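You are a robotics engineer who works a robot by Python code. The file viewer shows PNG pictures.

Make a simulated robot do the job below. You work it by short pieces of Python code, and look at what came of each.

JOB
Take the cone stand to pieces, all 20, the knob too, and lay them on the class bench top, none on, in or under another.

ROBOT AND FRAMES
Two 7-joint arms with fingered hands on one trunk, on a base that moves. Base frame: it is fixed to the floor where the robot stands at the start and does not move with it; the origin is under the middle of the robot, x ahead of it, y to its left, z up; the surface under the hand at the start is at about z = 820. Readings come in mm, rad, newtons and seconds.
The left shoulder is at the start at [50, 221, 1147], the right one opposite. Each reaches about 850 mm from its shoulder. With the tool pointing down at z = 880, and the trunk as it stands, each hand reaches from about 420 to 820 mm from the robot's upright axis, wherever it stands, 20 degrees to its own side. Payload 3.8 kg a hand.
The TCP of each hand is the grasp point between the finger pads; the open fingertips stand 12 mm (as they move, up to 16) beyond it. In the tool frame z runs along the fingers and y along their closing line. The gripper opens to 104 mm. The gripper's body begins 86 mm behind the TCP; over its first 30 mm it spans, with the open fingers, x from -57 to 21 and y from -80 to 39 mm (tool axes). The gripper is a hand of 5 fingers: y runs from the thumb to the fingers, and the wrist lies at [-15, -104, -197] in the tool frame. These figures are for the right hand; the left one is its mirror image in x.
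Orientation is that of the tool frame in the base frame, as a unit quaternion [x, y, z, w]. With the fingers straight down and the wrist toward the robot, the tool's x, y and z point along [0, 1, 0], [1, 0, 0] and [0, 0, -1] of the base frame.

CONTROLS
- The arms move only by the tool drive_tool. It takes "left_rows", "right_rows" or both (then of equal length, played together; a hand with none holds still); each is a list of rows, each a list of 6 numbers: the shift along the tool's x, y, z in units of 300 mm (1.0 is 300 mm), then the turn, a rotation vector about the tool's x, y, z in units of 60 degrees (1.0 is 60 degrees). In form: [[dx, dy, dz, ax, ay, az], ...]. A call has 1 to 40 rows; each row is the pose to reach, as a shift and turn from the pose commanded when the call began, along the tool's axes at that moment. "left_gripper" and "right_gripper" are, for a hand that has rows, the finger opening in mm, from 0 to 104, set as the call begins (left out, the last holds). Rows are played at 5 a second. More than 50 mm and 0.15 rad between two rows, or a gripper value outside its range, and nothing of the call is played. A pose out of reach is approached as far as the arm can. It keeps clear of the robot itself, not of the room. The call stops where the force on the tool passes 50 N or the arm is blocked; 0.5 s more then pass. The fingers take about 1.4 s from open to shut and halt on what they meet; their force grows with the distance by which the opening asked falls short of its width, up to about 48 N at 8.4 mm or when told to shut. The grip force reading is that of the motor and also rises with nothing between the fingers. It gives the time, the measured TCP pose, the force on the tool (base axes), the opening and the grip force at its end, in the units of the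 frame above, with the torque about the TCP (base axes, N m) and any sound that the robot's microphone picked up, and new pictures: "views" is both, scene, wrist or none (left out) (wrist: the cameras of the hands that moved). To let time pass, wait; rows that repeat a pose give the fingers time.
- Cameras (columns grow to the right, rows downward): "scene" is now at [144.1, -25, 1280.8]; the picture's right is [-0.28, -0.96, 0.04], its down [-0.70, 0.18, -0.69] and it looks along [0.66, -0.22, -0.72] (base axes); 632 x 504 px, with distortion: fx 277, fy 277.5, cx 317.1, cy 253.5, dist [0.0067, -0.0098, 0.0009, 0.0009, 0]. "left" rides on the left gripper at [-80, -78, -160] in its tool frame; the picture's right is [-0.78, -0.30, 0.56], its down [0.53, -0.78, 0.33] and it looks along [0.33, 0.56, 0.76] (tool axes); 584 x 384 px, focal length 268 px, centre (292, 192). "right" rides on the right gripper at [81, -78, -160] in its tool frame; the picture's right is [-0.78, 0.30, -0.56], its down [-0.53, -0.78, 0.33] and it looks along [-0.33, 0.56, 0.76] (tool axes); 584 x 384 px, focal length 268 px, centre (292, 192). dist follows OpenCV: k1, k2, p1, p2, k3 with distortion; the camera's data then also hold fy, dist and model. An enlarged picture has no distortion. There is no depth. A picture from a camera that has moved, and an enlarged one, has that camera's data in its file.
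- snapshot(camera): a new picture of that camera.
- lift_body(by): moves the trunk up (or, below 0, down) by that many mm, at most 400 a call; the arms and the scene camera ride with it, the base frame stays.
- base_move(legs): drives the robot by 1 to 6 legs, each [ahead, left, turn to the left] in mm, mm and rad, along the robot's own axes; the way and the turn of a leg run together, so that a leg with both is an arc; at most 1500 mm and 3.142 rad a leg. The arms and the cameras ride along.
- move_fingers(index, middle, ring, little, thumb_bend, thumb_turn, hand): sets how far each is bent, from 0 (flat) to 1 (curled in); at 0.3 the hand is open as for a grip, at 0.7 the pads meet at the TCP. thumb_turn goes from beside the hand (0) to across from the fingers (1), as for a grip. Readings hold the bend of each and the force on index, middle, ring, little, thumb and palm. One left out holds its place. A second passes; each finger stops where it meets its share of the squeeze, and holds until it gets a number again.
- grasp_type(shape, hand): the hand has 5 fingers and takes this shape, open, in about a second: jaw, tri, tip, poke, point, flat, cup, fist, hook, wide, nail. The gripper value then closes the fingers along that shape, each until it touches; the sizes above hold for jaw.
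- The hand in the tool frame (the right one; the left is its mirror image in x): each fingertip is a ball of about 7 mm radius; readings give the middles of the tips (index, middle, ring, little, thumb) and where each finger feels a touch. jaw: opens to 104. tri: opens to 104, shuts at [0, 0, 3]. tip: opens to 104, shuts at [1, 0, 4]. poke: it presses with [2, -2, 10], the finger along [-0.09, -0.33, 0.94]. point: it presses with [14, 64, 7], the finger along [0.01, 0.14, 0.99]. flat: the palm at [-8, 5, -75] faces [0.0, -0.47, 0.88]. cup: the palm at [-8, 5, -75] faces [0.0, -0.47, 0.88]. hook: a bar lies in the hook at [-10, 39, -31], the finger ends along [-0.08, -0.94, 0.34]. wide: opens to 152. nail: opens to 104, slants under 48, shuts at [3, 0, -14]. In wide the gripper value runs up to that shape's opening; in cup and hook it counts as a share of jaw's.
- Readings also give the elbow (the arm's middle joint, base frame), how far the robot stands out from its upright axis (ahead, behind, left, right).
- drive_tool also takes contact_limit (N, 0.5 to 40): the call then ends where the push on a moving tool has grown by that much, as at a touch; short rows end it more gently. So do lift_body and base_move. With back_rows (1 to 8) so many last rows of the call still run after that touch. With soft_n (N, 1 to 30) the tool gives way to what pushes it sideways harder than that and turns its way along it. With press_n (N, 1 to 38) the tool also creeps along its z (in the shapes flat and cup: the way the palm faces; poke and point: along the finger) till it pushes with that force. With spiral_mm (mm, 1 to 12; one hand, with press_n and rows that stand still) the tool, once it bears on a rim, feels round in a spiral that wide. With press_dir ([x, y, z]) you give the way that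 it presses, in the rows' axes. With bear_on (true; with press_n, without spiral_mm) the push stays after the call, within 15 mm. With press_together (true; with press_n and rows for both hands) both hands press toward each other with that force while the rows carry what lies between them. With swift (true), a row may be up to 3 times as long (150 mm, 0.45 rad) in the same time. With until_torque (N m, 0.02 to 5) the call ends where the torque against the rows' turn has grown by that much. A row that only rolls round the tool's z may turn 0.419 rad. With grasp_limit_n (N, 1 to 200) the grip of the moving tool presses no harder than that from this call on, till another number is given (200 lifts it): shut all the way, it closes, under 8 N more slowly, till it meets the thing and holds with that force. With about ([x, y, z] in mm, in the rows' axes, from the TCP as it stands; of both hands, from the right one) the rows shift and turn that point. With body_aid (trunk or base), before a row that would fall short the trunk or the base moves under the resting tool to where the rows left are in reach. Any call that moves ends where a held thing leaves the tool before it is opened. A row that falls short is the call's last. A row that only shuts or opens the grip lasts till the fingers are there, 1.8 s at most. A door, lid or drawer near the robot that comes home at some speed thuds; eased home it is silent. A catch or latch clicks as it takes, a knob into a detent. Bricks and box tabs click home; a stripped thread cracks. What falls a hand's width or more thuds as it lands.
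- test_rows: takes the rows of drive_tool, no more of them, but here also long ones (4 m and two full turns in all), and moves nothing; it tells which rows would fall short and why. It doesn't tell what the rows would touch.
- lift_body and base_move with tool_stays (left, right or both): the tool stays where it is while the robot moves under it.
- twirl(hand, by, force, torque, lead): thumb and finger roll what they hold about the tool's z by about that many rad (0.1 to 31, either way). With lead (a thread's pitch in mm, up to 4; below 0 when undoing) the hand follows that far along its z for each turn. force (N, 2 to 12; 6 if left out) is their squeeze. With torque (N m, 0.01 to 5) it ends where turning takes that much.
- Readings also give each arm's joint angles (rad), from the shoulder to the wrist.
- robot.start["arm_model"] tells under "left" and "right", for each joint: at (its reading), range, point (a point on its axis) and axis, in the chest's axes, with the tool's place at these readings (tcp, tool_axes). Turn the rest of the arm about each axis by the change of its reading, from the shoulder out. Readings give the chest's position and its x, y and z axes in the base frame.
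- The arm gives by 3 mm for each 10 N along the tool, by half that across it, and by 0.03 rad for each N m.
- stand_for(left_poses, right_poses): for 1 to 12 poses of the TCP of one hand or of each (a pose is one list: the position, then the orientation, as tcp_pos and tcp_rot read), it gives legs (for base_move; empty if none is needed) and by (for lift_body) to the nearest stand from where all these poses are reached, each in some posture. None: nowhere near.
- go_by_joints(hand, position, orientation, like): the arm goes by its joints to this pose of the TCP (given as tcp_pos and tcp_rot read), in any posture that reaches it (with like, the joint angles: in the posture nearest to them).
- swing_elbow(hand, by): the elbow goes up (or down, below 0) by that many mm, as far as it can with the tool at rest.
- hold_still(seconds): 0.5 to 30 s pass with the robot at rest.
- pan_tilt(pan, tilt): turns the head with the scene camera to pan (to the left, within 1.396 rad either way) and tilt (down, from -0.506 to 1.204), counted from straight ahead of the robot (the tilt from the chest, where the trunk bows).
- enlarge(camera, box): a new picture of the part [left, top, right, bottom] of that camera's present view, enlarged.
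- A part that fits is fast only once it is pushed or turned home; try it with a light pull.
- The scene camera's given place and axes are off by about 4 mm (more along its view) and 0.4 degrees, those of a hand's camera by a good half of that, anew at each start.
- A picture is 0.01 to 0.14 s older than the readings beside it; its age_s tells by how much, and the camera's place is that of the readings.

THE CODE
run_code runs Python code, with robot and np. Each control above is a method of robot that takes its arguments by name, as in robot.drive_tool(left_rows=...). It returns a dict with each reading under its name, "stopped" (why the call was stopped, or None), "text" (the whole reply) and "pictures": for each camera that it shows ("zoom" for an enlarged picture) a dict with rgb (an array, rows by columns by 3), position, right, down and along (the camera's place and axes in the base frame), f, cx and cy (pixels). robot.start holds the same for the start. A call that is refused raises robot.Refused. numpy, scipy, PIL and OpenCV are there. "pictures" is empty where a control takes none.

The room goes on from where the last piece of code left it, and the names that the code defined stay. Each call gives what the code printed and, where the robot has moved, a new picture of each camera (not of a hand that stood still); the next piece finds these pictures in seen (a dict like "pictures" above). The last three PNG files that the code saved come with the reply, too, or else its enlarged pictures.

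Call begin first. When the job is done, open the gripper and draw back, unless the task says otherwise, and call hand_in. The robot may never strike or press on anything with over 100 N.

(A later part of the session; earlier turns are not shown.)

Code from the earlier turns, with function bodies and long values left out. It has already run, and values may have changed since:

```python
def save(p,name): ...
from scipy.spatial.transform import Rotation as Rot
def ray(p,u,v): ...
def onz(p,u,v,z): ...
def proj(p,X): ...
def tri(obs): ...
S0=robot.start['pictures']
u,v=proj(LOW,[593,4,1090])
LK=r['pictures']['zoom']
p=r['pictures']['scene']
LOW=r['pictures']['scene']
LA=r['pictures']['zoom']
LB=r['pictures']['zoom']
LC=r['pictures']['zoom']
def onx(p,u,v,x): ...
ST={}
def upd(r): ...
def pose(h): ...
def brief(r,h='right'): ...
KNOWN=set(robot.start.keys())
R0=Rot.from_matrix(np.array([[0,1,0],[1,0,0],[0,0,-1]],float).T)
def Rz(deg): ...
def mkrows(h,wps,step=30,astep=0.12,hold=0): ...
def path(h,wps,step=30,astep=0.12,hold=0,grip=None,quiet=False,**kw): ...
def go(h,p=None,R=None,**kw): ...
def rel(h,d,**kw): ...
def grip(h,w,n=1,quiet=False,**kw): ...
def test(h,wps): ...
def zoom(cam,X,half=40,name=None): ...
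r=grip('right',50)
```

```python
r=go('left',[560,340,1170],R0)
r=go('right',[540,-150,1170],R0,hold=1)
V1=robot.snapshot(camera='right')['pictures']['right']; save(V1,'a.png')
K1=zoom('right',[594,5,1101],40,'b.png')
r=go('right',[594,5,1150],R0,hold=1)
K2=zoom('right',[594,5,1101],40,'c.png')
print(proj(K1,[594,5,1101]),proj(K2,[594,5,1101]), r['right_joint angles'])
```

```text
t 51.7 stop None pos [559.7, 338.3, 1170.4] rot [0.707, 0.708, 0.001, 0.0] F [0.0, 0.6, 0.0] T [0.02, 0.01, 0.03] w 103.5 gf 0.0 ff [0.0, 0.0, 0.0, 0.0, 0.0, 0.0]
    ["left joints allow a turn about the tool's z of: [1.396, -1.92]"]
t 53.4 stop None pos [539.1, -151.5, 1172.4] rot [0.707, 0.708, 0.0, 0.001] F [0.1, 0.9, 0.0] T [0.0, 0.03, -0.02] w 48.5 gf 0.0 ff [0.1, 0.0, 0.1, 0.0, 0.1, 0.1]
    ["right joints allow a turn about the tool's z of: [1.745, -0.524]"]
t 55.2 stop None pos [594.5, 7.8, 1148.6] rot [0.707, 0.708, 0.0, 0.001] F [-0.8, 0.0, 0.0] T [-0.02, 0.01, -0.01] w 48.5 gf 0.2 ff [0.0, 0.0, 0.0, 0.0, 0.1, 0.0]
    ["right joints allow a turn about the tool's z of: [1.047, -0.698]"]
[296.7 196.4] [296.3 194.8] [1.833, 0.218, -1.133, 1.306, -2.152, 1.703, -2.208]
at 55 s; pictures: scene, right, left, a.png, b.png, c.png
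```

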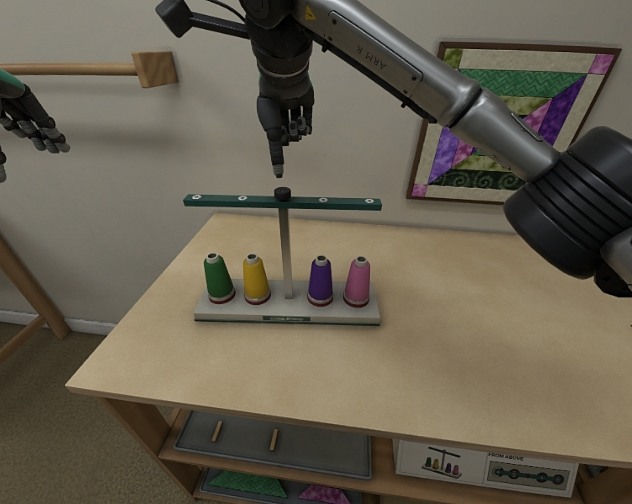

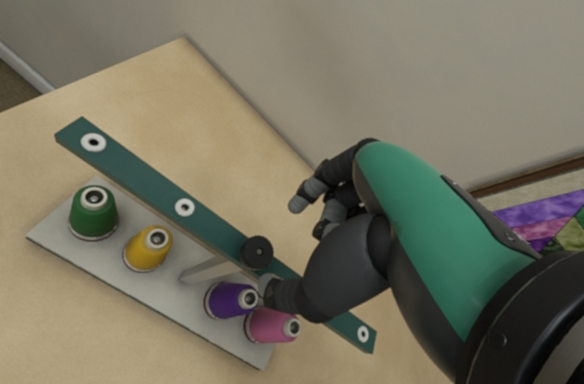

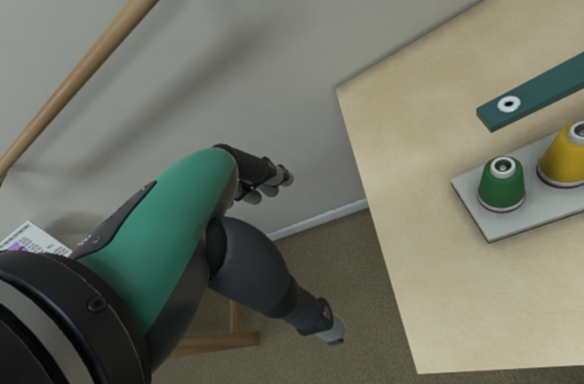

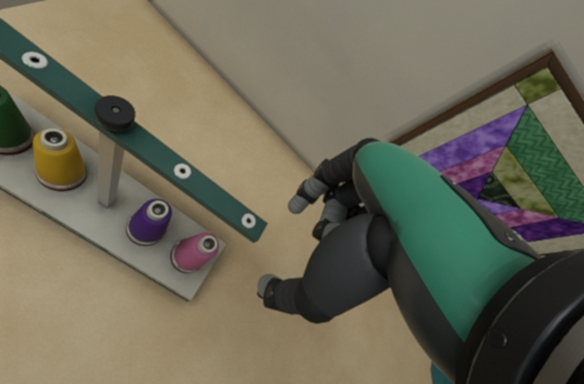

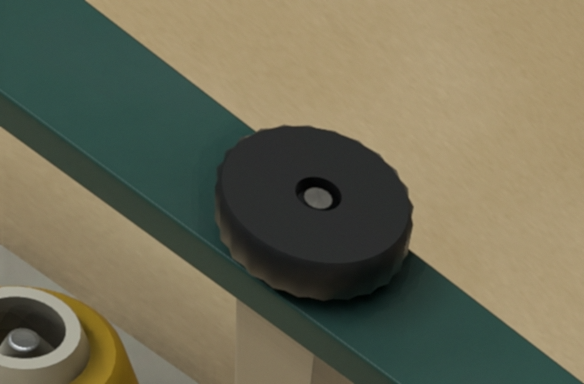

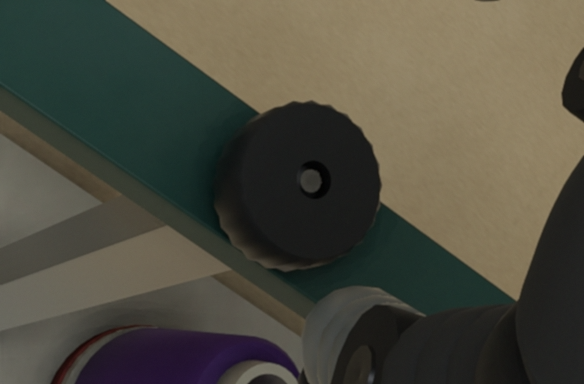

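```python
V2=seen['right']
print('knob',tri([(K1,318,193),(K2,314,179.5)]))
print('knob+',tri([(K1,318,193),(K2,314,179.5),(S0['left'],526,146),(LK,315.5,214)]))
print('eye2',tri([(V1,34,60),(V2,184,207)]))
print('eye4',tri([(V1,248,220),(V2,363,334)]))
print('yellow',tri([(V1,54,137),(V2,157,238)]))
print('purple',tri([(V1,158,209),(V2,249,298)]))
print('pink',tri([(V1,208,243),(V2,292,327)]))
print('base fr top',tri([(V1,190,296),(V2,259,369)]))
for n,uv in dict(a=(81,118),b=(55,134),e1=(93,142),e2=(184,207),e4=(363,334),c=(377,330),d=(371,352)).items(): print(n,onz(V2,*uv,1084))
# camera in tool frame check
p,R=pose('right'); print(R.inv().apply(V2['position']-p))
```

```text
knob (array([ 597.5,    3.2, 1100.9]), [0.5, 0.5])
knob+ (array([ 595.9,    4.1, 1101.2]), [1.3, 2.0, 2.8, 1.0])
eye2 (array([ 605.1,   74.1, 1083.4]), [0.6, 0.6])
eye4 (array([ 580.6, -145.9, 1085.5]), [0.4, 0.4])
yellow (array([606. ,  73.7, 954. ]), [0.2, 0.2])
purple (array([590.5, -66.6, 953.8]), [0.5, 0.5])
pink (array([ 582. , -146.5,  951.9]), [0.3, 0.3])
base fr top (array([ 524.3, -183.8,  834.4]), [2.7, 2.7])
a [ 626.1  170.8 1084. ]
b [ 605.2  173.6 1084. ]
e1 [ 614.4  153.9 1084. ]
e2 [ 605.5   74.  1084. ]
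e4 [ 581.5 -147.9 1084. ]
c [ 592.4 -168.1 1084. ]
d [ 568.9 -162.9 1084. ]
[  78.4  -76.5 -158.7]
at 55 s; pictures: none, as the robot has not moved
```

```python
r=go('right',[597,3.5,1125],R0,step=15,hold=1)
r=go('right',[597,3.5,1098.5],R0,step=10,hold=1,contact_limit=5)
zoom('right',[597,3.5,1098],50,'a.png'); zoom('scene',[597,3.5,1098],35,'b.png')
print(r['right_fingertips'])
```

```text
t 56.1 stop None pos [596.9, 1.1, 1124.9] rot [0.707, 0.708, 0.0, 0.001] F [0.3, 0.1, -0.4] T [0.0, -0.03, 0.02] w 48.5 gf 0.1 ff [0.0, 0.0, 0.0, 0.0, 0.0, 0.0]
    ["right joints allow a turn about the tool's z of: [1.222, -0.698]"]
t 57.8 stop None pos [596.9, 4.8, 1098.1] rot [0.708, 0.706, 0.0, -0.003] F [-0.1, -0.2, 0.3] T [-0.02, 0.0, -0.03] w 48.5 gf 0.0 ff [0.1, 0.1, 0.0, 0.0, 0.1, 0.0]
    ["right joints allow a turn about the tool's z of: [1.222, -0.698]"]
[[0.5, 32.0, 4.3], [-8.2, -2.6, -46.5], [-24.6, -6.9, -54.3], [-36.4, -7.2, -61.5], [0.3, -33.0, 2.6]]
at 58 s; pictures: scene, right, a.png, b.png
```

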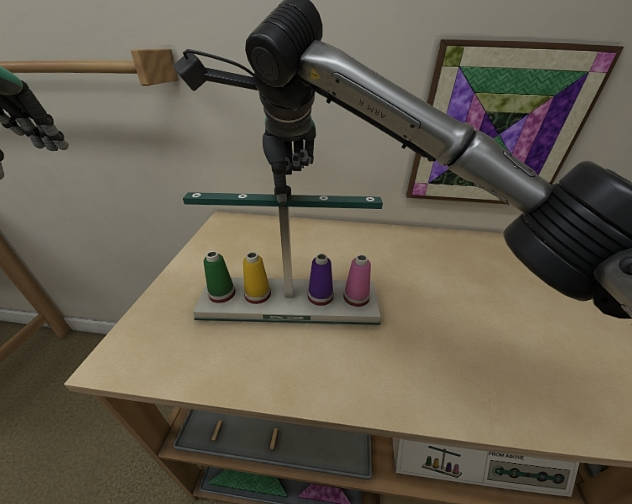

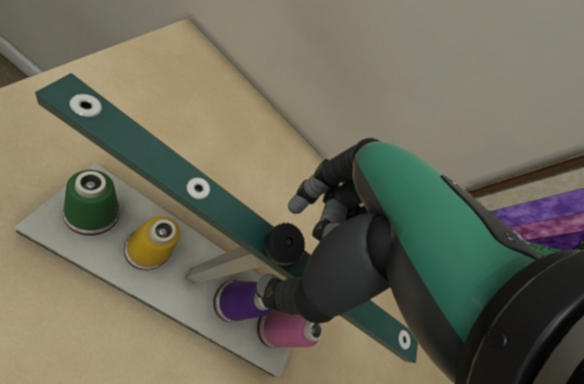

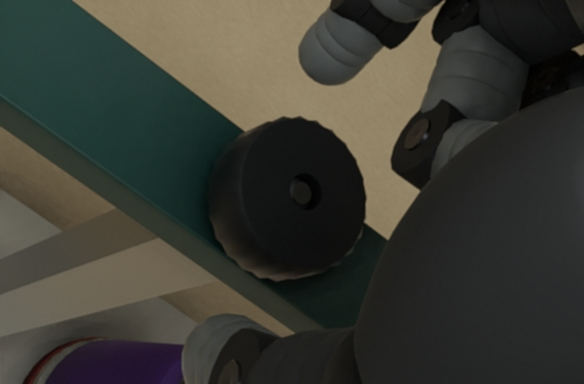

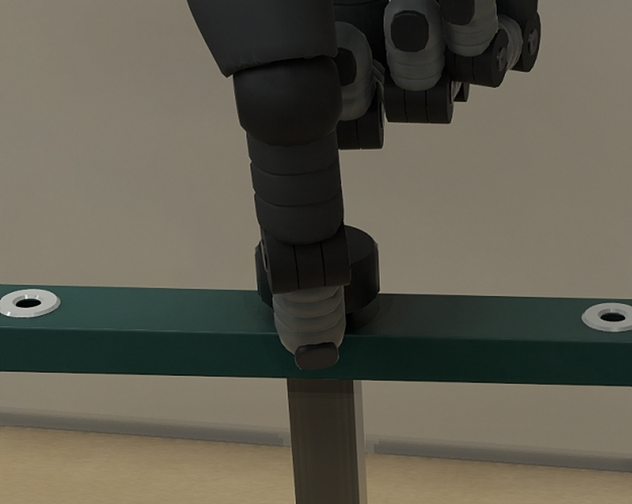

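```python
r=go('right',[597,3.3,1098.5],R0,hold=2)
r=grip('right',36)
r=upd(robot.twirl(hand='right',by=-6.3,force=6,lead=-1.0)); brief(r); print(r['right_fingertips'])
zoom('right',[597,3.5,1098],50,'a.png'); zoom('scene',[597,3.5,1098],35,'b.png')
```

```text
t 58.5 stop None pos [598.2, 4.1, 1098.9] rot [0.708, 0.706, 0.0, -0.003] F [0.3, 0.4, -0.4] T [0.0, 0.01, 0.02] w 48.5 gf 0.1 ff [0.0, 0.1, 0.1, 0.1, 0.0, 0.0]
    ['left_mean force: [-0.03, 0.26, 0.49]', 'right_mean force: [-0.31, -0.08, -0.11]', "right joints allow a turn about the tool's z of: [1.222, -0.698]"]
t 59.6 stop None pos [598.1, 4.3, 1099.3] rot [0.708, 0.706, 0.0, -0.003] F [0.6, 0.4, 0.5] T [-0.02, 0.0, -0.04] w 35.5 gf 0.2 ff [0.0, 0.0, 0.0, 0.1, 0.0, 0.0]
    ['left_mean force: [-0.06, 0.09, 0.39]', 'right_mean force: [-0.1, 0.06, -0.1]', "right joints allow a turn about the tool's z of: [1.222, -0.698]"]
t 123.5 stop None pos [595.9, 3.6, 1102.7] rot [0.701, 0.713, -0.003, 0.005] F [-0.7, 0.0, -0.5] T [0.04, 0.01, 0.01] w 34.1 gf 0.1 ff [0.0, 0.0, 0.0, 0.0, 0.0, 0.0]
    ['left_mean force: [-0.27, 0.14, 0.05]', 'right_mean force: [0.15, -0.11, -0.12]', 'fingers rolled: -6.301', 'strokes: 6']
[[0.6, 23.3, 4.0], [-7.6, -3.9, -47.1], [-24.7, -7.7, -56.8], [-35.4, -8.4, -62.9], [-0.1, -22.8, 3.2]]
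at 124 s; pictures: scene, right, a.png, b.png
```

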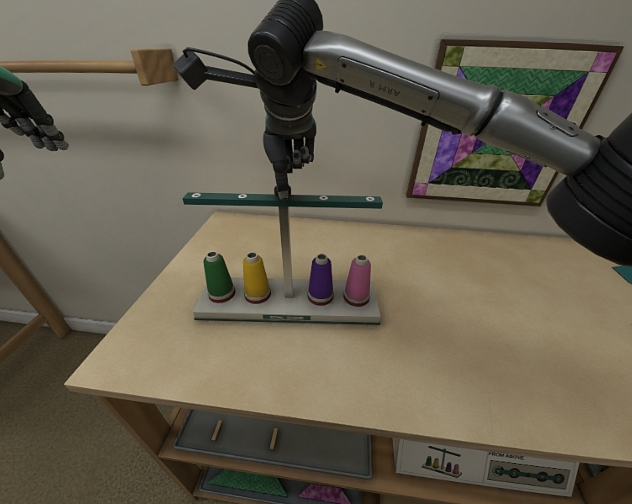

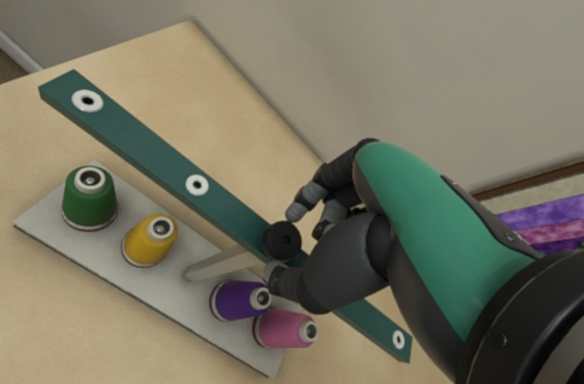

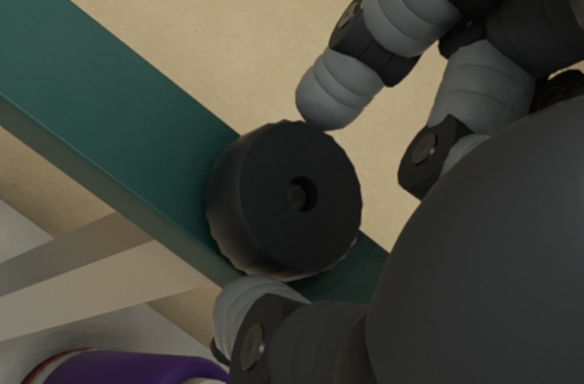

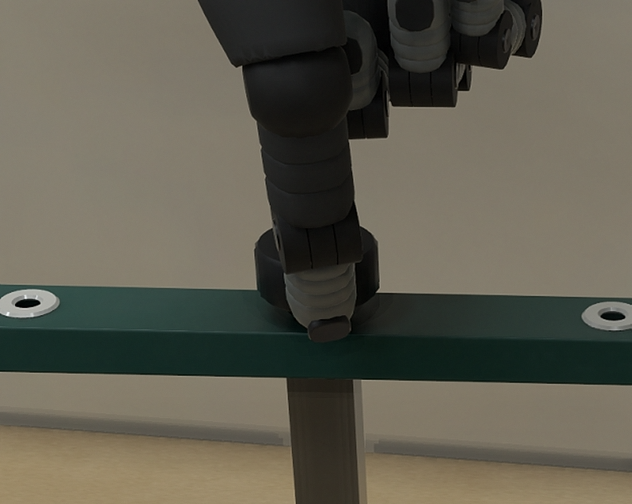

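```python
import time
t0=time.time()
r=go('right',[596.5,3.8,1099.5],R0,hold=2)
r=upd(robot.twirl(hand='right',by=-12.6,force=6,lead=-1.0)); brief(r); print(r['right_fingertips'])
zoom('right',[597,3.5,1098],50,'a.png'); ZS=zoom('scene',[597,3.5,1098],35,'b.png')
print(time.time()-t0)
```

```text
t 124.2 stop None pos [595.7, 2.1, 1098.8] rot [0.707, 0.708, 0.002, 0.002] F [-0.1, -0.9, 0.1] T [0.0, 0.01, 0.01] w 34.2 gf 0.0 ff [0.1, 0.0, 0.0, 0.1, 0.1, 0.0]
    ['left_mean force: [0.1, -0.49, 0.15]', 'right_mean force: [0.13, -0.09, -0.18]', "right joints allow a turn about the tool's z of: [1.222, -0.698]"]
t 189.2 stop None pos [596.5, 3.1, 1100.5] rot [0.573, 0.819, 0.003, 0.009] F [-0.1, 0.0, 0.9] T [-0.01, 0.0, -0.01] w 35.6 gf 0.0 ff [0.1, 0.0, 0.1, 0.0, 0.0, 0.0]
    ['left_mean force: [-0.33, 0.03, 0.03]', 'right_mean force: [0.08, -0.29, -0.46]', 'fingers rolled: -6.632', 'strokes: 6']
[[-0.2, 25.4, 4.6], [-8.2, -3.7, -48.5], [-24.8, -6.2, -55.6], [-36.5, -7.6, -61.9], [-0.1, -25.2, 2.8]]
171.9051034450531
at 189 s; pictures: scene, right, a.png, b.png
```

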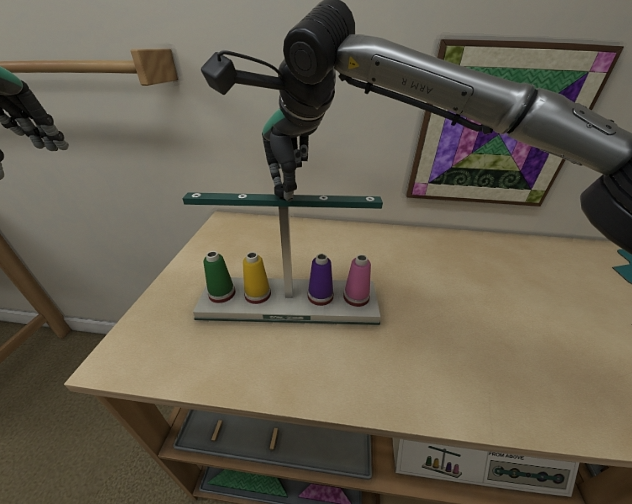

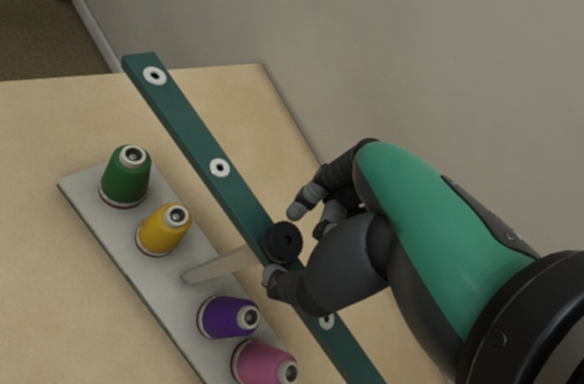

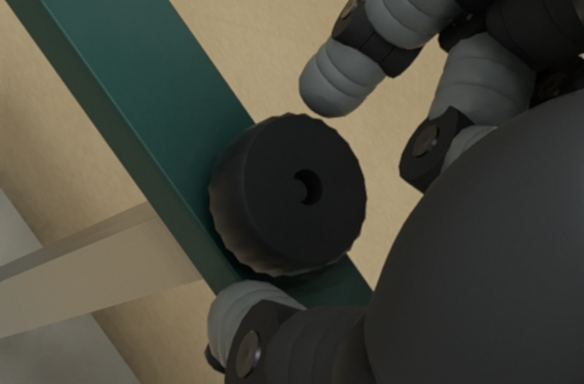

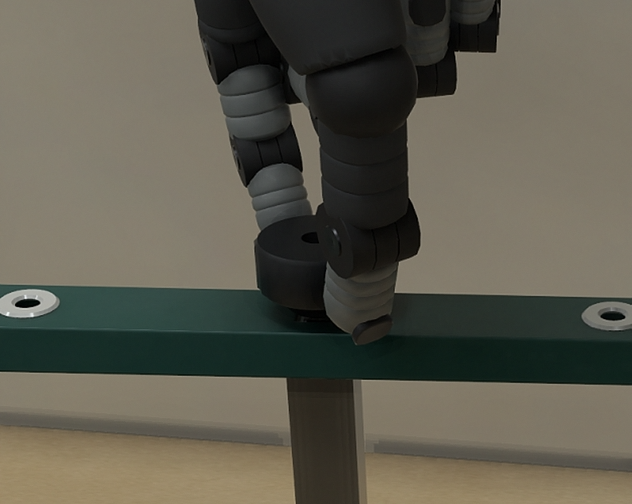

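```python
turns=2.05
for i in range(2):
    r=go('right',[596.5,3.5,1098.5+turns*1.0],R0,hold=2,quiet=True)
    r=upd(robot.twirl(hand='right',by=-12.6,force=6,lead=-1.0)); brief(r)
    turns+=abs(r.get('fingers rolled',0))/6.283
    if r['stopped'] or r['right_grasp_force']>1: break
print(turns, r['text'][-400:])
zoom('right',[597,3.5,1098],50,'a.png'); ZS=zoom('scene',[597,3.5,1098],35,'b.png')
```

```text
t 255.4 stop None pos [596.1, 5.1, 1102.5] rot [0.57, 0.822, 0.002, 0.01] F [0.3, -0.7, 0.3] T [-0.01, -0.01, 0.01] w 32.3 gf 0.1 ff [0.0, 0.0, 0.0, 0.0, 0.0, 0.0]
    ['left_mean force: [-0.01, -0.03, -0.13]', 'right_mean force: [0.44, 0.0, 0.05]', 'fingers rolled: -6.632', 'strokes: 6']
t 320.4 stop None pos [596.9, 3.0, 1103.6] rot [0.574, 0.819, 0.0, 0.003] F [-0.2, 0.9, -1.0] T [0.04, 0.01, 0.0] w 31.4 gf 0.1 ff [0.1, 0.1, 0.1, 0.1, 0.0, 0.1]
    ['left_mean force: [0.01, -0.25, 0.09]', 'right_mean force: [-0.24, -0.04, -0.67]', 'fingers rolled: -6.632', 'strokes: 6']
4.161093426706986 , 0.4, -1.497, 1.41, -1.765, 1.29, -2.431]
right_elbow: [318.8, -305.3, 1222.1]
trunk travel left (down, up): [-224.0, 233.0]
robot x, y, heading: [-2.0, -2.4, 0.004]
stands out: [647.0, 320.0, 520.0, 376.0]
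chest position: [8.1, -0.4, 1151.3]
chest axes: [[0.9897, 0.0029, -0.1428], [-0.0029, 1.0, -0.0001], [0.1428, 0.0005, 0.9898]]
head pan, tilt: [-0.099, 0.499]
fingers rolled: -6.632
strokes: 6
at 320 s; pictures: scene, right, a.png, b.png
```

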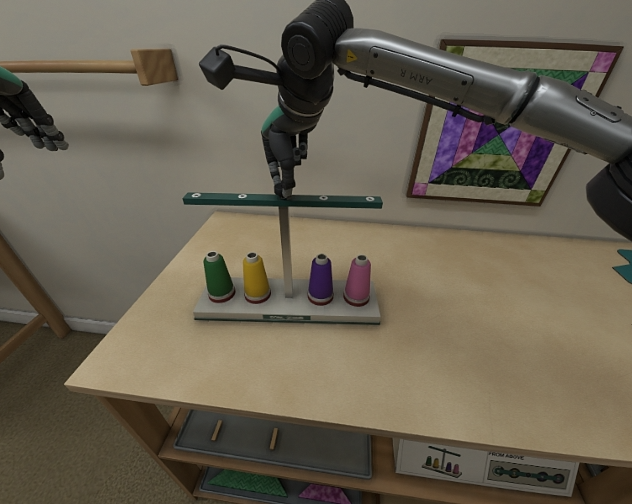

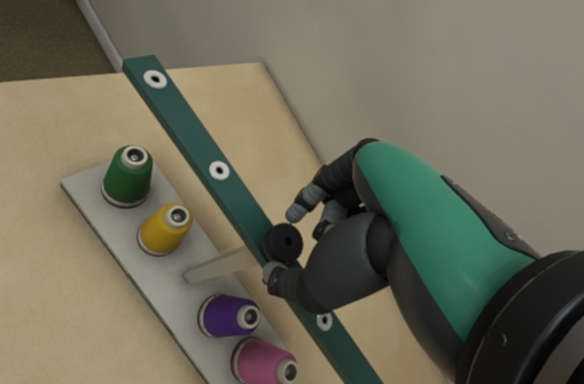

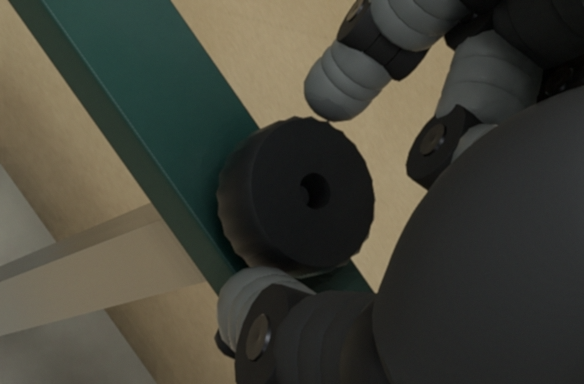

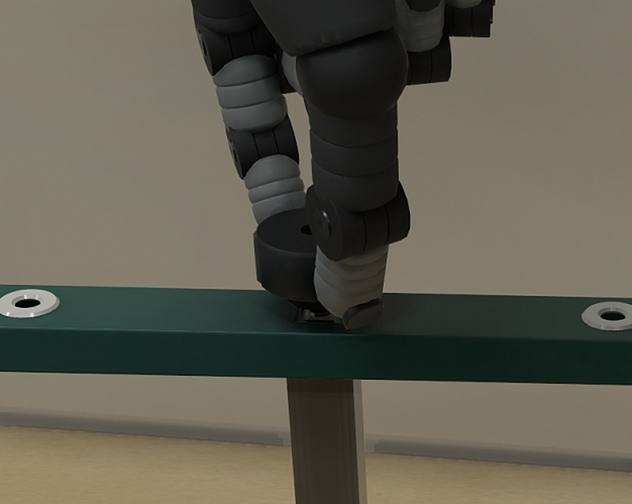

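```python
for i in range(3):
    r=go('right',[596.5,3.5,1098.5+turns*0.95],R0,hold=2,quiet=True)
    r=upd(robot.twirl(hand='right',by=-12.6,force=6,lead=-1.0)); brief(r)
    turns+=abs(r.get('fingers rolled',0))/6.283
    if r['stopped'] or r['right_grasp_force']>1: break
print(turns)
zoom('right',[597,3.5,1098],50,'a.png'); ZS=zoom('scene',[597,3.5,1098],35,'b.png')
```

```text
t 342.4 stop it has come off its thread and is still held pos [596.4, 2.9, 1107.1] rot [0.572, 0.82, 0.0, 0.003] F [-0.2, -1.4, 0.4] T [0.02, 0.0, 0.02] w 24.3 gf 6.0 ff [5.6, 0.1, 0.0, 0.0, 5.6, 0.0]
    ['right_touch: [[0.2, 14.3, 3.7], -, -, -, [-0.6, -14.8, 2.6]]', 'fingers rolled: -2.269', 'strokes: 2']
4.522226643323252
at 342 s; pictures: scene, right, a.png, b.png
```

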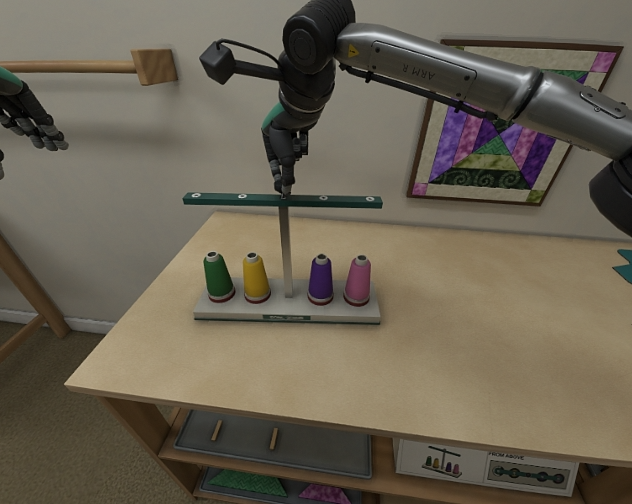

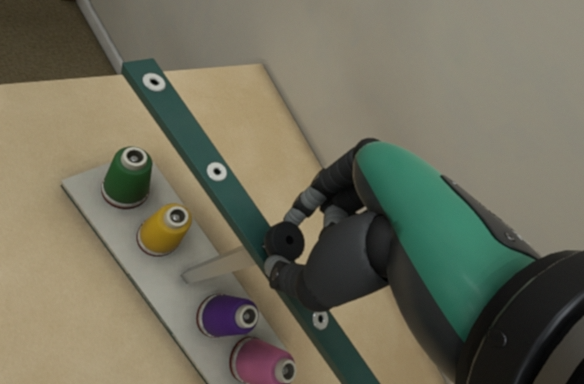

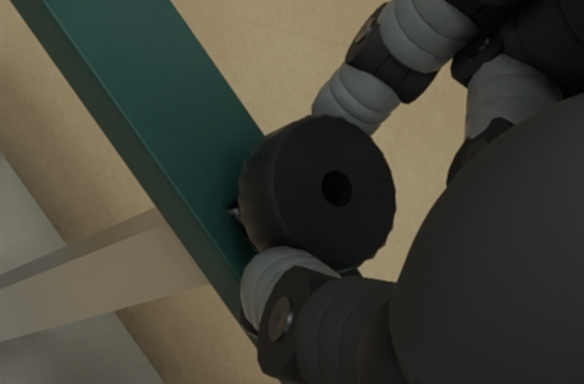

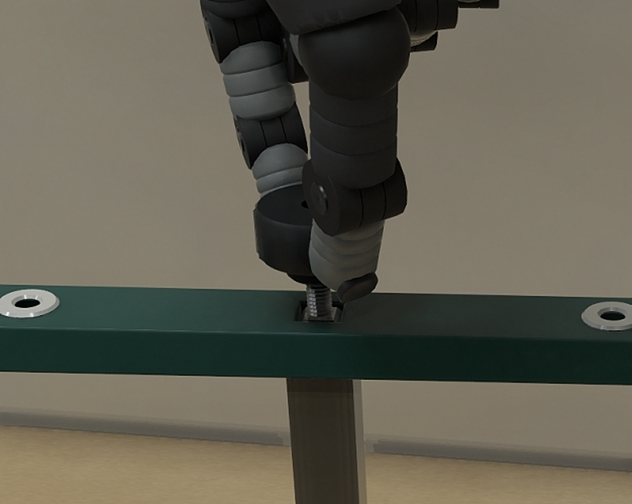

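```python
r=rel('right',[0,0,35],step=5,hold=1,contact_limit=6)
zoom('scene',[597,3.5,1110],35,'a.png')
test('right',[([520,-330,1142],R0),([480,-590,1000],Rz(-35)*R0),([480,-590,833],Rz(-35)*R0)])
```

```text
t 344.3 stop None pos [596.3, 3.1, 1144.8] rot [0.572, 0.82, 0.0, 0.003] F [0.0, -0.8, -0.1] T [-0.01, 0.0, 0.01] w 33.7 gf 47.6 ff [31.0, 0.0, 0.0, 0.0, 30.9, 0.0]
    ['right_touch: [[-1.5, 32.9, 1.5], -, -, -, [1.2, 6.3, -2.8]]', "right joints allow a turn about the tool's z of: [1.571, -0.349]"]
every row is in reach
right fingertips at the last pose, as now bent (base frame): [[510.0, -611.0, 829.0], [475.0, -595.0, 889.0], [463.0, -607.0, 896.0], [456.0, -617.0, 901.0], [483.0, -589.0, 835.0]]
at 344 s; pictures: scene, right, a.png
```

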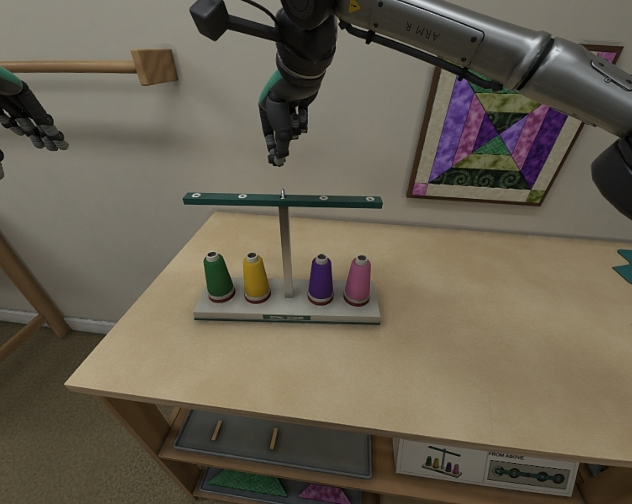

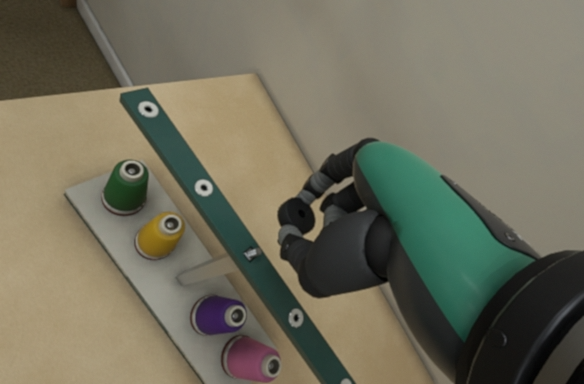

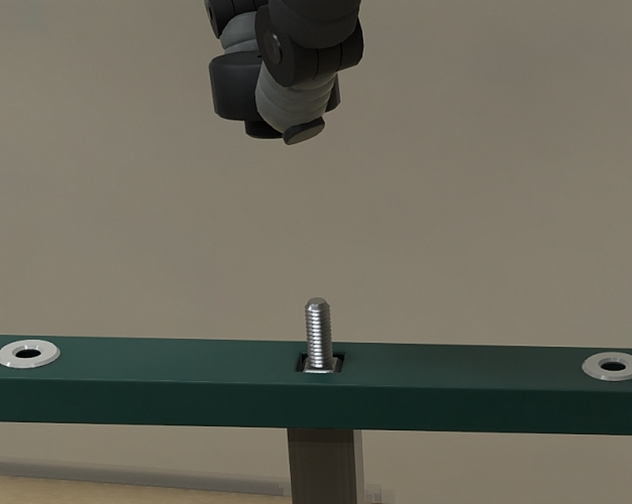

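```python
r=path('right',[([520,-330,1145],Rz(-10)*R0),([470,-580,980],Rz(-35)*R0),([470,-580,865],Rz(-35)*R0)],step=28,hold=1)
print(r['right_fingertips'], r['right_joint angles'])
p,R=pose('right')
zoom('right',p+R.apply([0,15,3]),45,'a.png')
r=upd(robot.pan_tilt(pan=-0.6,tilt=0.6))
zoom('scene',p,35,'b.png')
```

```text
t 350.6 stop None pos [469.4, -578.9, 861.9] rot [0.886, 0.464, 0.003, 0.001] F [-0.1, -0.5, 0.0] T [-0.02, 0.04, 0.0] w 31.2 gf 48.2 ff [28.6, 0.0, 0.1, 0.0, 28.6, 0.0]
    ['right_touch: [[-0.1, 31.1, 0.7], -, -, -, [-3.2, 3.2, -2.1]]', "right joints allow a turn about the tool's z of: [2.269, -0.349]"]
[[0.4, 33.8, 0.8], [-7.3, -2.1, -58.0], [-24.9, -4.3, -64.8], [-37.2, -4.6, -70.4], [-3.5, -0.1, -1.3]] [1.578, 1.646, -1.681, 1.677, -2.089, 0.84, -2.251]
at 352 s; pictures: scene, right, a.png, b.png
```

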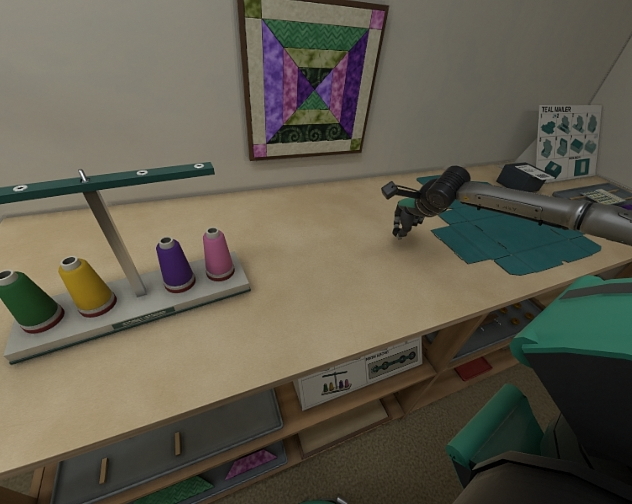

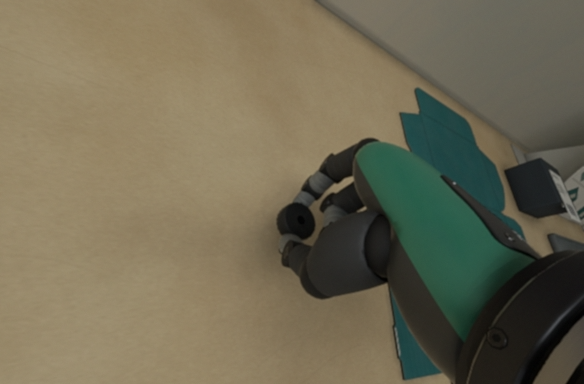

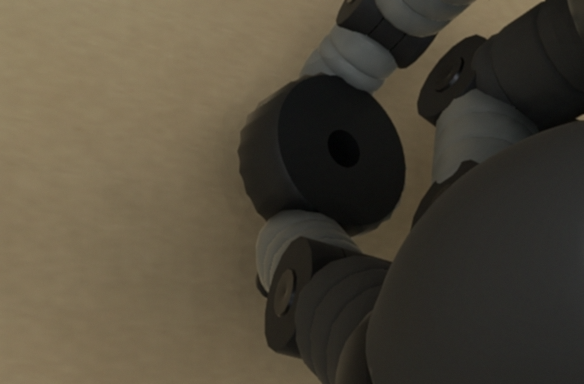

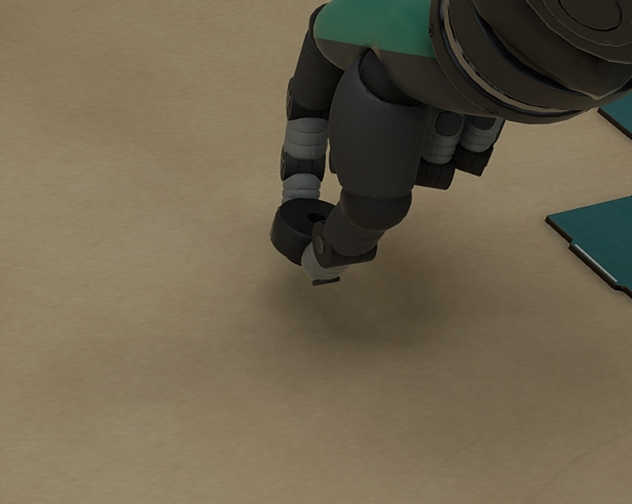

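```python
r=rel('right',[0,0,-45],step=2.5,contact_limit=3)
p,R=pose('right')
r=grip('right',24,n=3,grasp_limit_n=5); print(r['right_fingertips'])
zoom('right',p+R.apply([0,10,3]),45,'a.png')
zoom('scene',p,25,'b.png')
```

```text
t 355.5 stop stopped in row 15 (right hand): the force on the tool changed by as much as was asked; the commanded pose now lies on the row's line, as far along as the tool got pos [472.1, -580.5, 830.8] rot [0.886, 0.464, 0.004, 0.002] F [0.6, -1.0, 0.6] T [0.01, -0.03, 0.0] w 31.1 gf 47.3 ff [29.0, 0.0, 0.0, 0.0, 28.6, 0.0]
    ['right_touch: [[-1.5, 30.3, 0.0], -, -, -, [-0.6, 2.0, -0.9]]', "right joints allow a turn about the tool's z of: [2.269, -0.349]", "stopped in row 15 (right hand): the force on the tool changed by as much as was asked; the commanded pose now lies on the row's line, as far along as the tool got"]
t 356.6 stop None pos [470.7, -579.1, 832.5] rot [0.886, 0.464, 0.004, 0.002] F [-1.0, -1.0, 6.6] T [-0.01, 0.0, -0.01] w 22.7 gf 3.0 ff [5.4, 0.1, 0.1, 0.1, 6.0, 0.1]
    ['left_mean force: [0.34, -0.09, -0.19]', 'right_mean force: [0.33, -0.91, 4.36]', 'right_touch: [[-0.4, 13.7, 3.7], -, -, -, [-0.6, -14.6, 2.3]]', "right joints allow a turn about the tool's z of: [2.269, -0.349]"]
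[[0.5, 17.3, 3.9], [-7.3, -2.3, -60.2], [-24.6, -3.6, -65.2], [-37.0, -5.2, -72.4], [-0.3, -21.3, 2.9]]
at 357 s; pictures: scene, right, a.png, b.png
```

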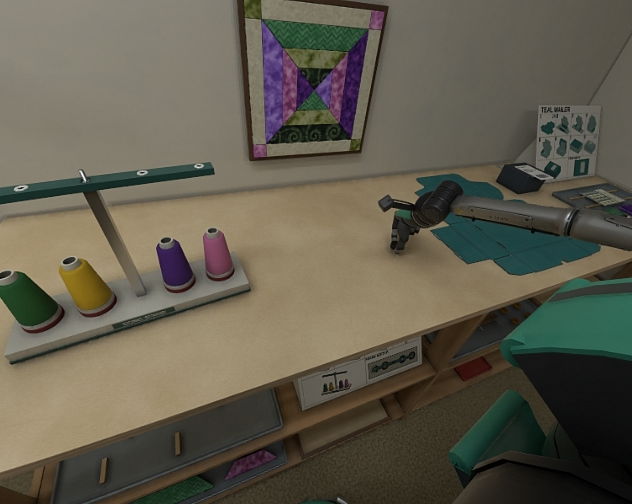

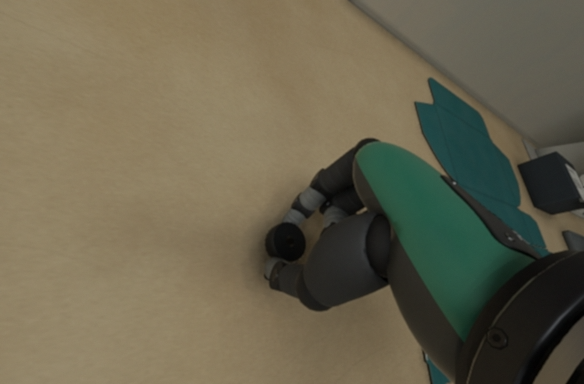

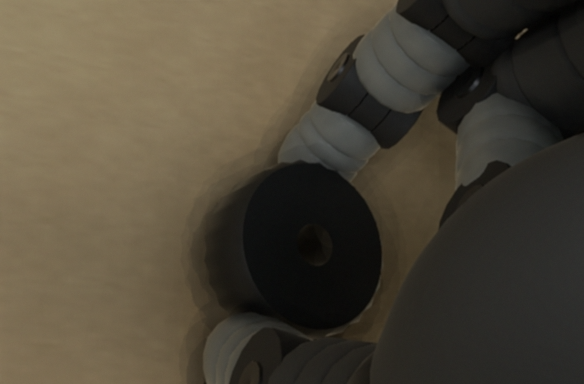

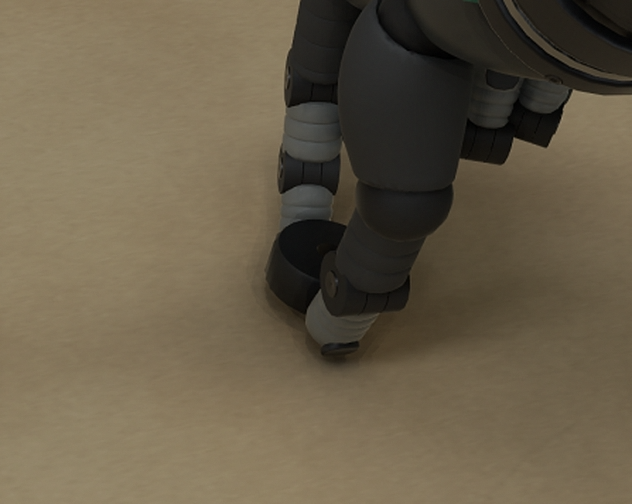

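```python
r=grip('right',48,n=2)
r=rel('right',[0,0,60],step=12)
zoom('right',[470,-580,830],35,'a.png')
r=path('right',[([480,-500,1050],Rz(-20)*R0),([520,-300,1150],Rz(-6)*R0)],step=35,hold=1)
for s in ['jaw']:
    r=upd(robot.grasp_type(shape=s,hand='right'))
    for w in [50,22]:
        r=grip('right',w,quiet=True,grasp_limit_n=200); print('  ',w,r['right_width'],r['right_fingertips'],r['right_bend'],r['right_grasp_force'])
r=grip('right',50)
r=upd(robot.pan_tilt(pan=-0.25,tilt=0.5))
```

```text
t 358.9 stop None pos [471.0, -579.4, 833.4] rot [0.886, 0.464, 0.004, 0.0] F [0.1, 0.0, 0.2] T [0.01, 0.02, 0.01] w 47.8 gf 0.1 ff [0.0, 0.0, 0.0, 0.0, 0.0, 0.1]
    ['left_mean force: [-0.02, 0.05, -0.02]', 'right_mean force: [-0.09, 0.01, 0.37]', "right joints allow a turn about the tool's z of: [2.269, -0.349]"]
t 360.2 stop None pos [471.5, -580.3, 889.6] rot [0.886, 0.464, 0.004, 0.0] F [-0.5, -0.3, 0.4] T [0.02, 0.03, 0.0] w 47.8 gf 0.1 ff [0.1, 0.0, 0.1, 0.1, 0.1, 0.1]
    ["right joints allow a turn about the tool's z of: [2.269, -0.349]"]
t 364.0 stop None pos [521.8, -298.4, 1150.2] rot [0.745, 0.667, -0.003, -0.001] F [-0.3, 0.4, 0.2] T [-0.05, 0.03, 0.0] w 47.8 gf 0.0 ff [0.0, 0.1, 0.0, 0.0, 0.1, 0.0]
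    ["right joints allow a turn about the tool's z of: [1.92, -0.524]"]
   50 49.1 [[6.0, 31.9, 3.6], [-11.2, 32.0, 3.7], [-27.2, 32.8, -0.3], [-43.3, 34.3, -12.6], [0.5, -31.4, 3.6]] [0.51, 0.51, 0.5, 0.51, 0.5, 1.0] 0.1
   22 22.1 [[6.2, 18.2, 3.9], [-10.6, 17.7, 3.9], [-27.6, 19.2, 1.6], [-42.8, 20.0, -11.9], [0.7, -18.8, 3.0]] [0.62, 0.62, 0.61, 0.62, 0.62, 1.0] 0.0
t 369.0 stop None pos [522.5, -298.2, 1149.1] rot [0.745, 0.667, -0.004, 0.0] F [0.0, 0.5, -0.1] T [-0.01, 0.01, 0.0] w 48.8 gf 0.1 ff [0.1, 0.1, 0.0, 0.0, 0.1, 0.0]
    ['left_mean force: [-0.12, 0.0, 0.1]', 'right_mean force: [0.03, -0.22, 0.13]', "right joints allow a turn about the tool's z of: [1.92, -0.524]"]
at 370 s; pictures: scene, right, a.png
```

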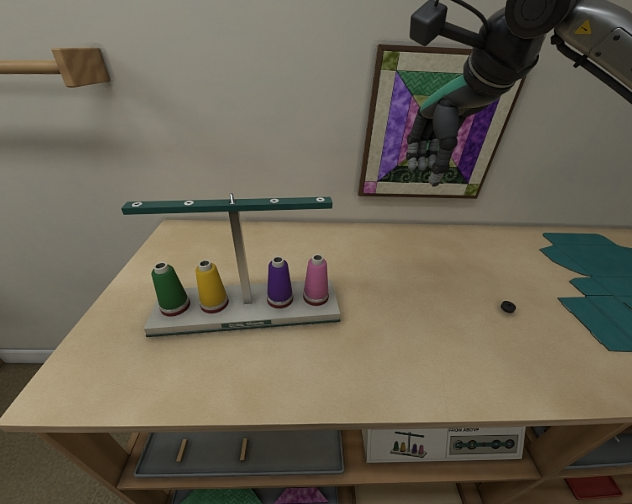

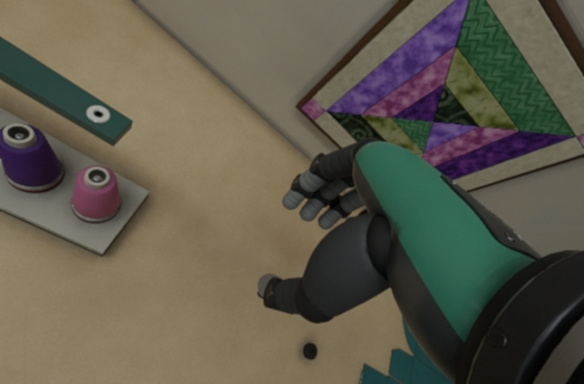

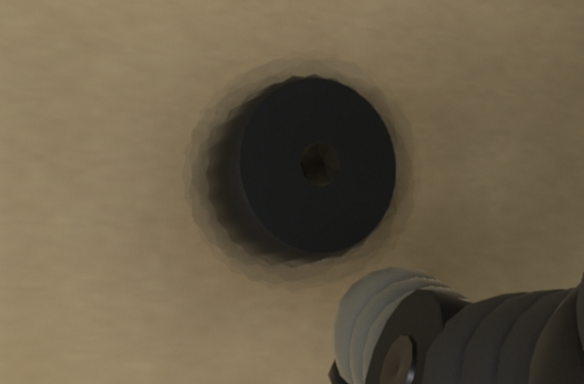

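```python
RA=Rz(-6.2)*R0
def fine(h,p,R,tol=1.0,n=3):
    for i in range(n):
        pc,Rc=pose(h)
        if np.linalg.norm(pc-np.array(p))<tol and (Rc.inv()*R).magnitude()<0.008: break
        r=go(h,p,R,step=4,hold=2,quiet=True)
    print('fine',pose(h)[0],round((pose(h)[1].inv()*R).magnitude(),3))
r=upd(robot.grasp_type(shape='tri',hand='right'))
r=go('right',[597,3.5,1140],RA,grip=48,hold=1,quiet=True)
r=go('right',[597,3.5,1083],RA,step=8,hold=1,contact_limit=5)
fine('right',[597,3.5,1083],RA)
r=grip('right',0,n=3,grasp_limit_n=14); print(r['right_fingertips'])
zoom('right',[597,3.5,1080],50,'a.png'); ZS=zoom('scene',[597,3.5,1080],35,'b.png')
```

```text
t 377.1 stop None pos [597.3, 4.1, 1083.3] rot [0.745, 0.667, 0.001, 0.001] F [0.5, 0.7, -0.4] T [-0.02, 0.0, 0.01] w 46.4 gf 0.0 ff [0.0, 0.0, 0.1, 0.1, 0.0, 0.0]
    ["right joints allow a turn about the tool's z of: [1.222, -0.873]"]
fine [ 597.3    4.1 1083.3] 0.004
t 379.1 stop None pos [597.8, 4.4, 1083.4] rot [0.742, 0.67, 0.0, -0.001] F [0.9, 1.2, 0.7] T [0.02, 0.04, -0.01] w 15.2 gf 14.5 ff [9.6, 5.4, 0.1, 0.0, 13.9, 0.0]
    ['left_mean force: [0.09, -0.09, -0.02]', 'right_mean force: [0.97, -0.08, 0.34]', 'right_touch: [[8.4, 9.9, 4.1], [-9.2, 9.8, 4.3], -, -, [-0.3, -14.1, 3.3]]', "right joints allow a turn about the tool's z of: [1.222, -0.873]"]
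[[8.5, 14.1, 5.6], [-8.0, 14.5, 4.1], [-25.0, -6.9, -61.3], [-36.1, -8.1, -67.7], [-0.4, -18.6, 2.8]]
at 379 s; pictures: scene, right, a.png, b.png
```

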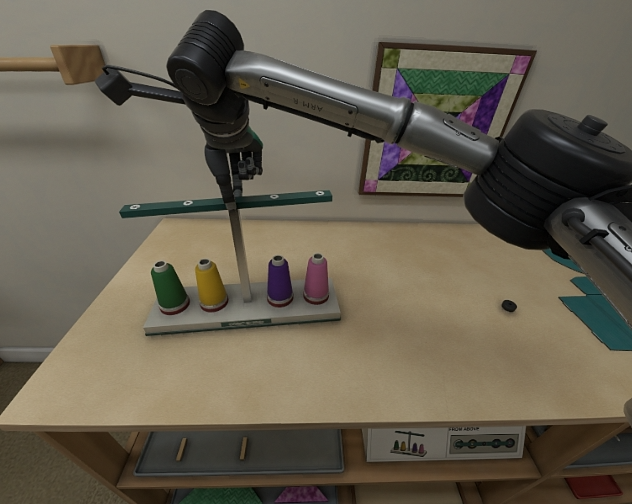

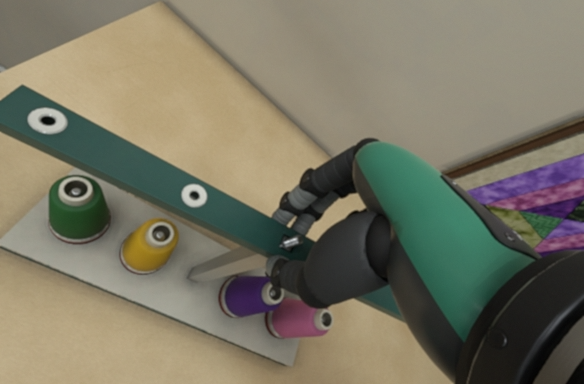

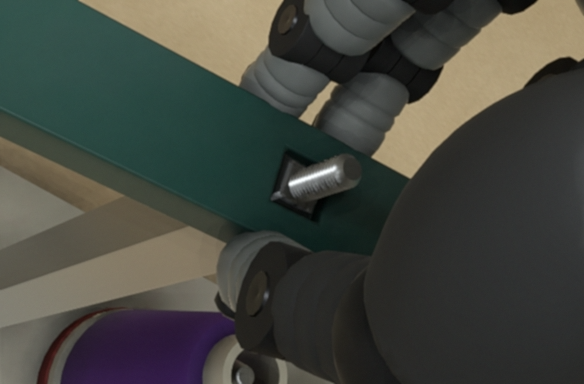

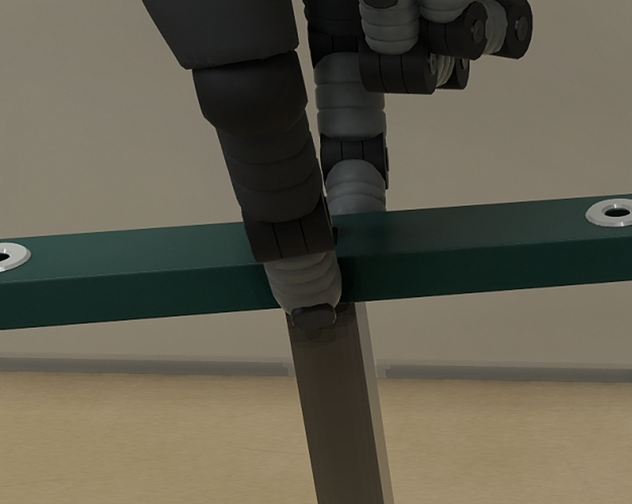

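```python
r=rel('right',[0,0,10],step=2,hold=2,contact_limit=8)
zoom('right',[597,3.5,1080],50,'a.png'); ZS=zoom('scene',[597,3.5,1080],35,'b.png'); zoom('scene',[597,3.5,850],35,'c.png')
```

```text
t 380.7 stop None pos [597.3, 4.7, 1094.6] rot [0.742, 0.67, 0.0, -0.002] F [0.6, 0.2, -0.6] T [-0.01, 0.01, 0.01] w 15.4 gf 13.9 ff [9.4, 5.7, 0.1, 0.0, 14.3, 0.1]
    ['left_mean force: [-0.06, -0.13, -0.24]', 'right_mean force: [0.57, 0.15, -1.34]', 'right_touch: [[9.3, 10.4, 5.0], [-9.2, 10.0, 3.5], -, -, [0.8, -13.3, 3.2]]', "right joints allow a turn about the tool's z of: [1.222, -0.873]"]
at 381 s; pictures: scene, right, a.png, b.png, c.png
```

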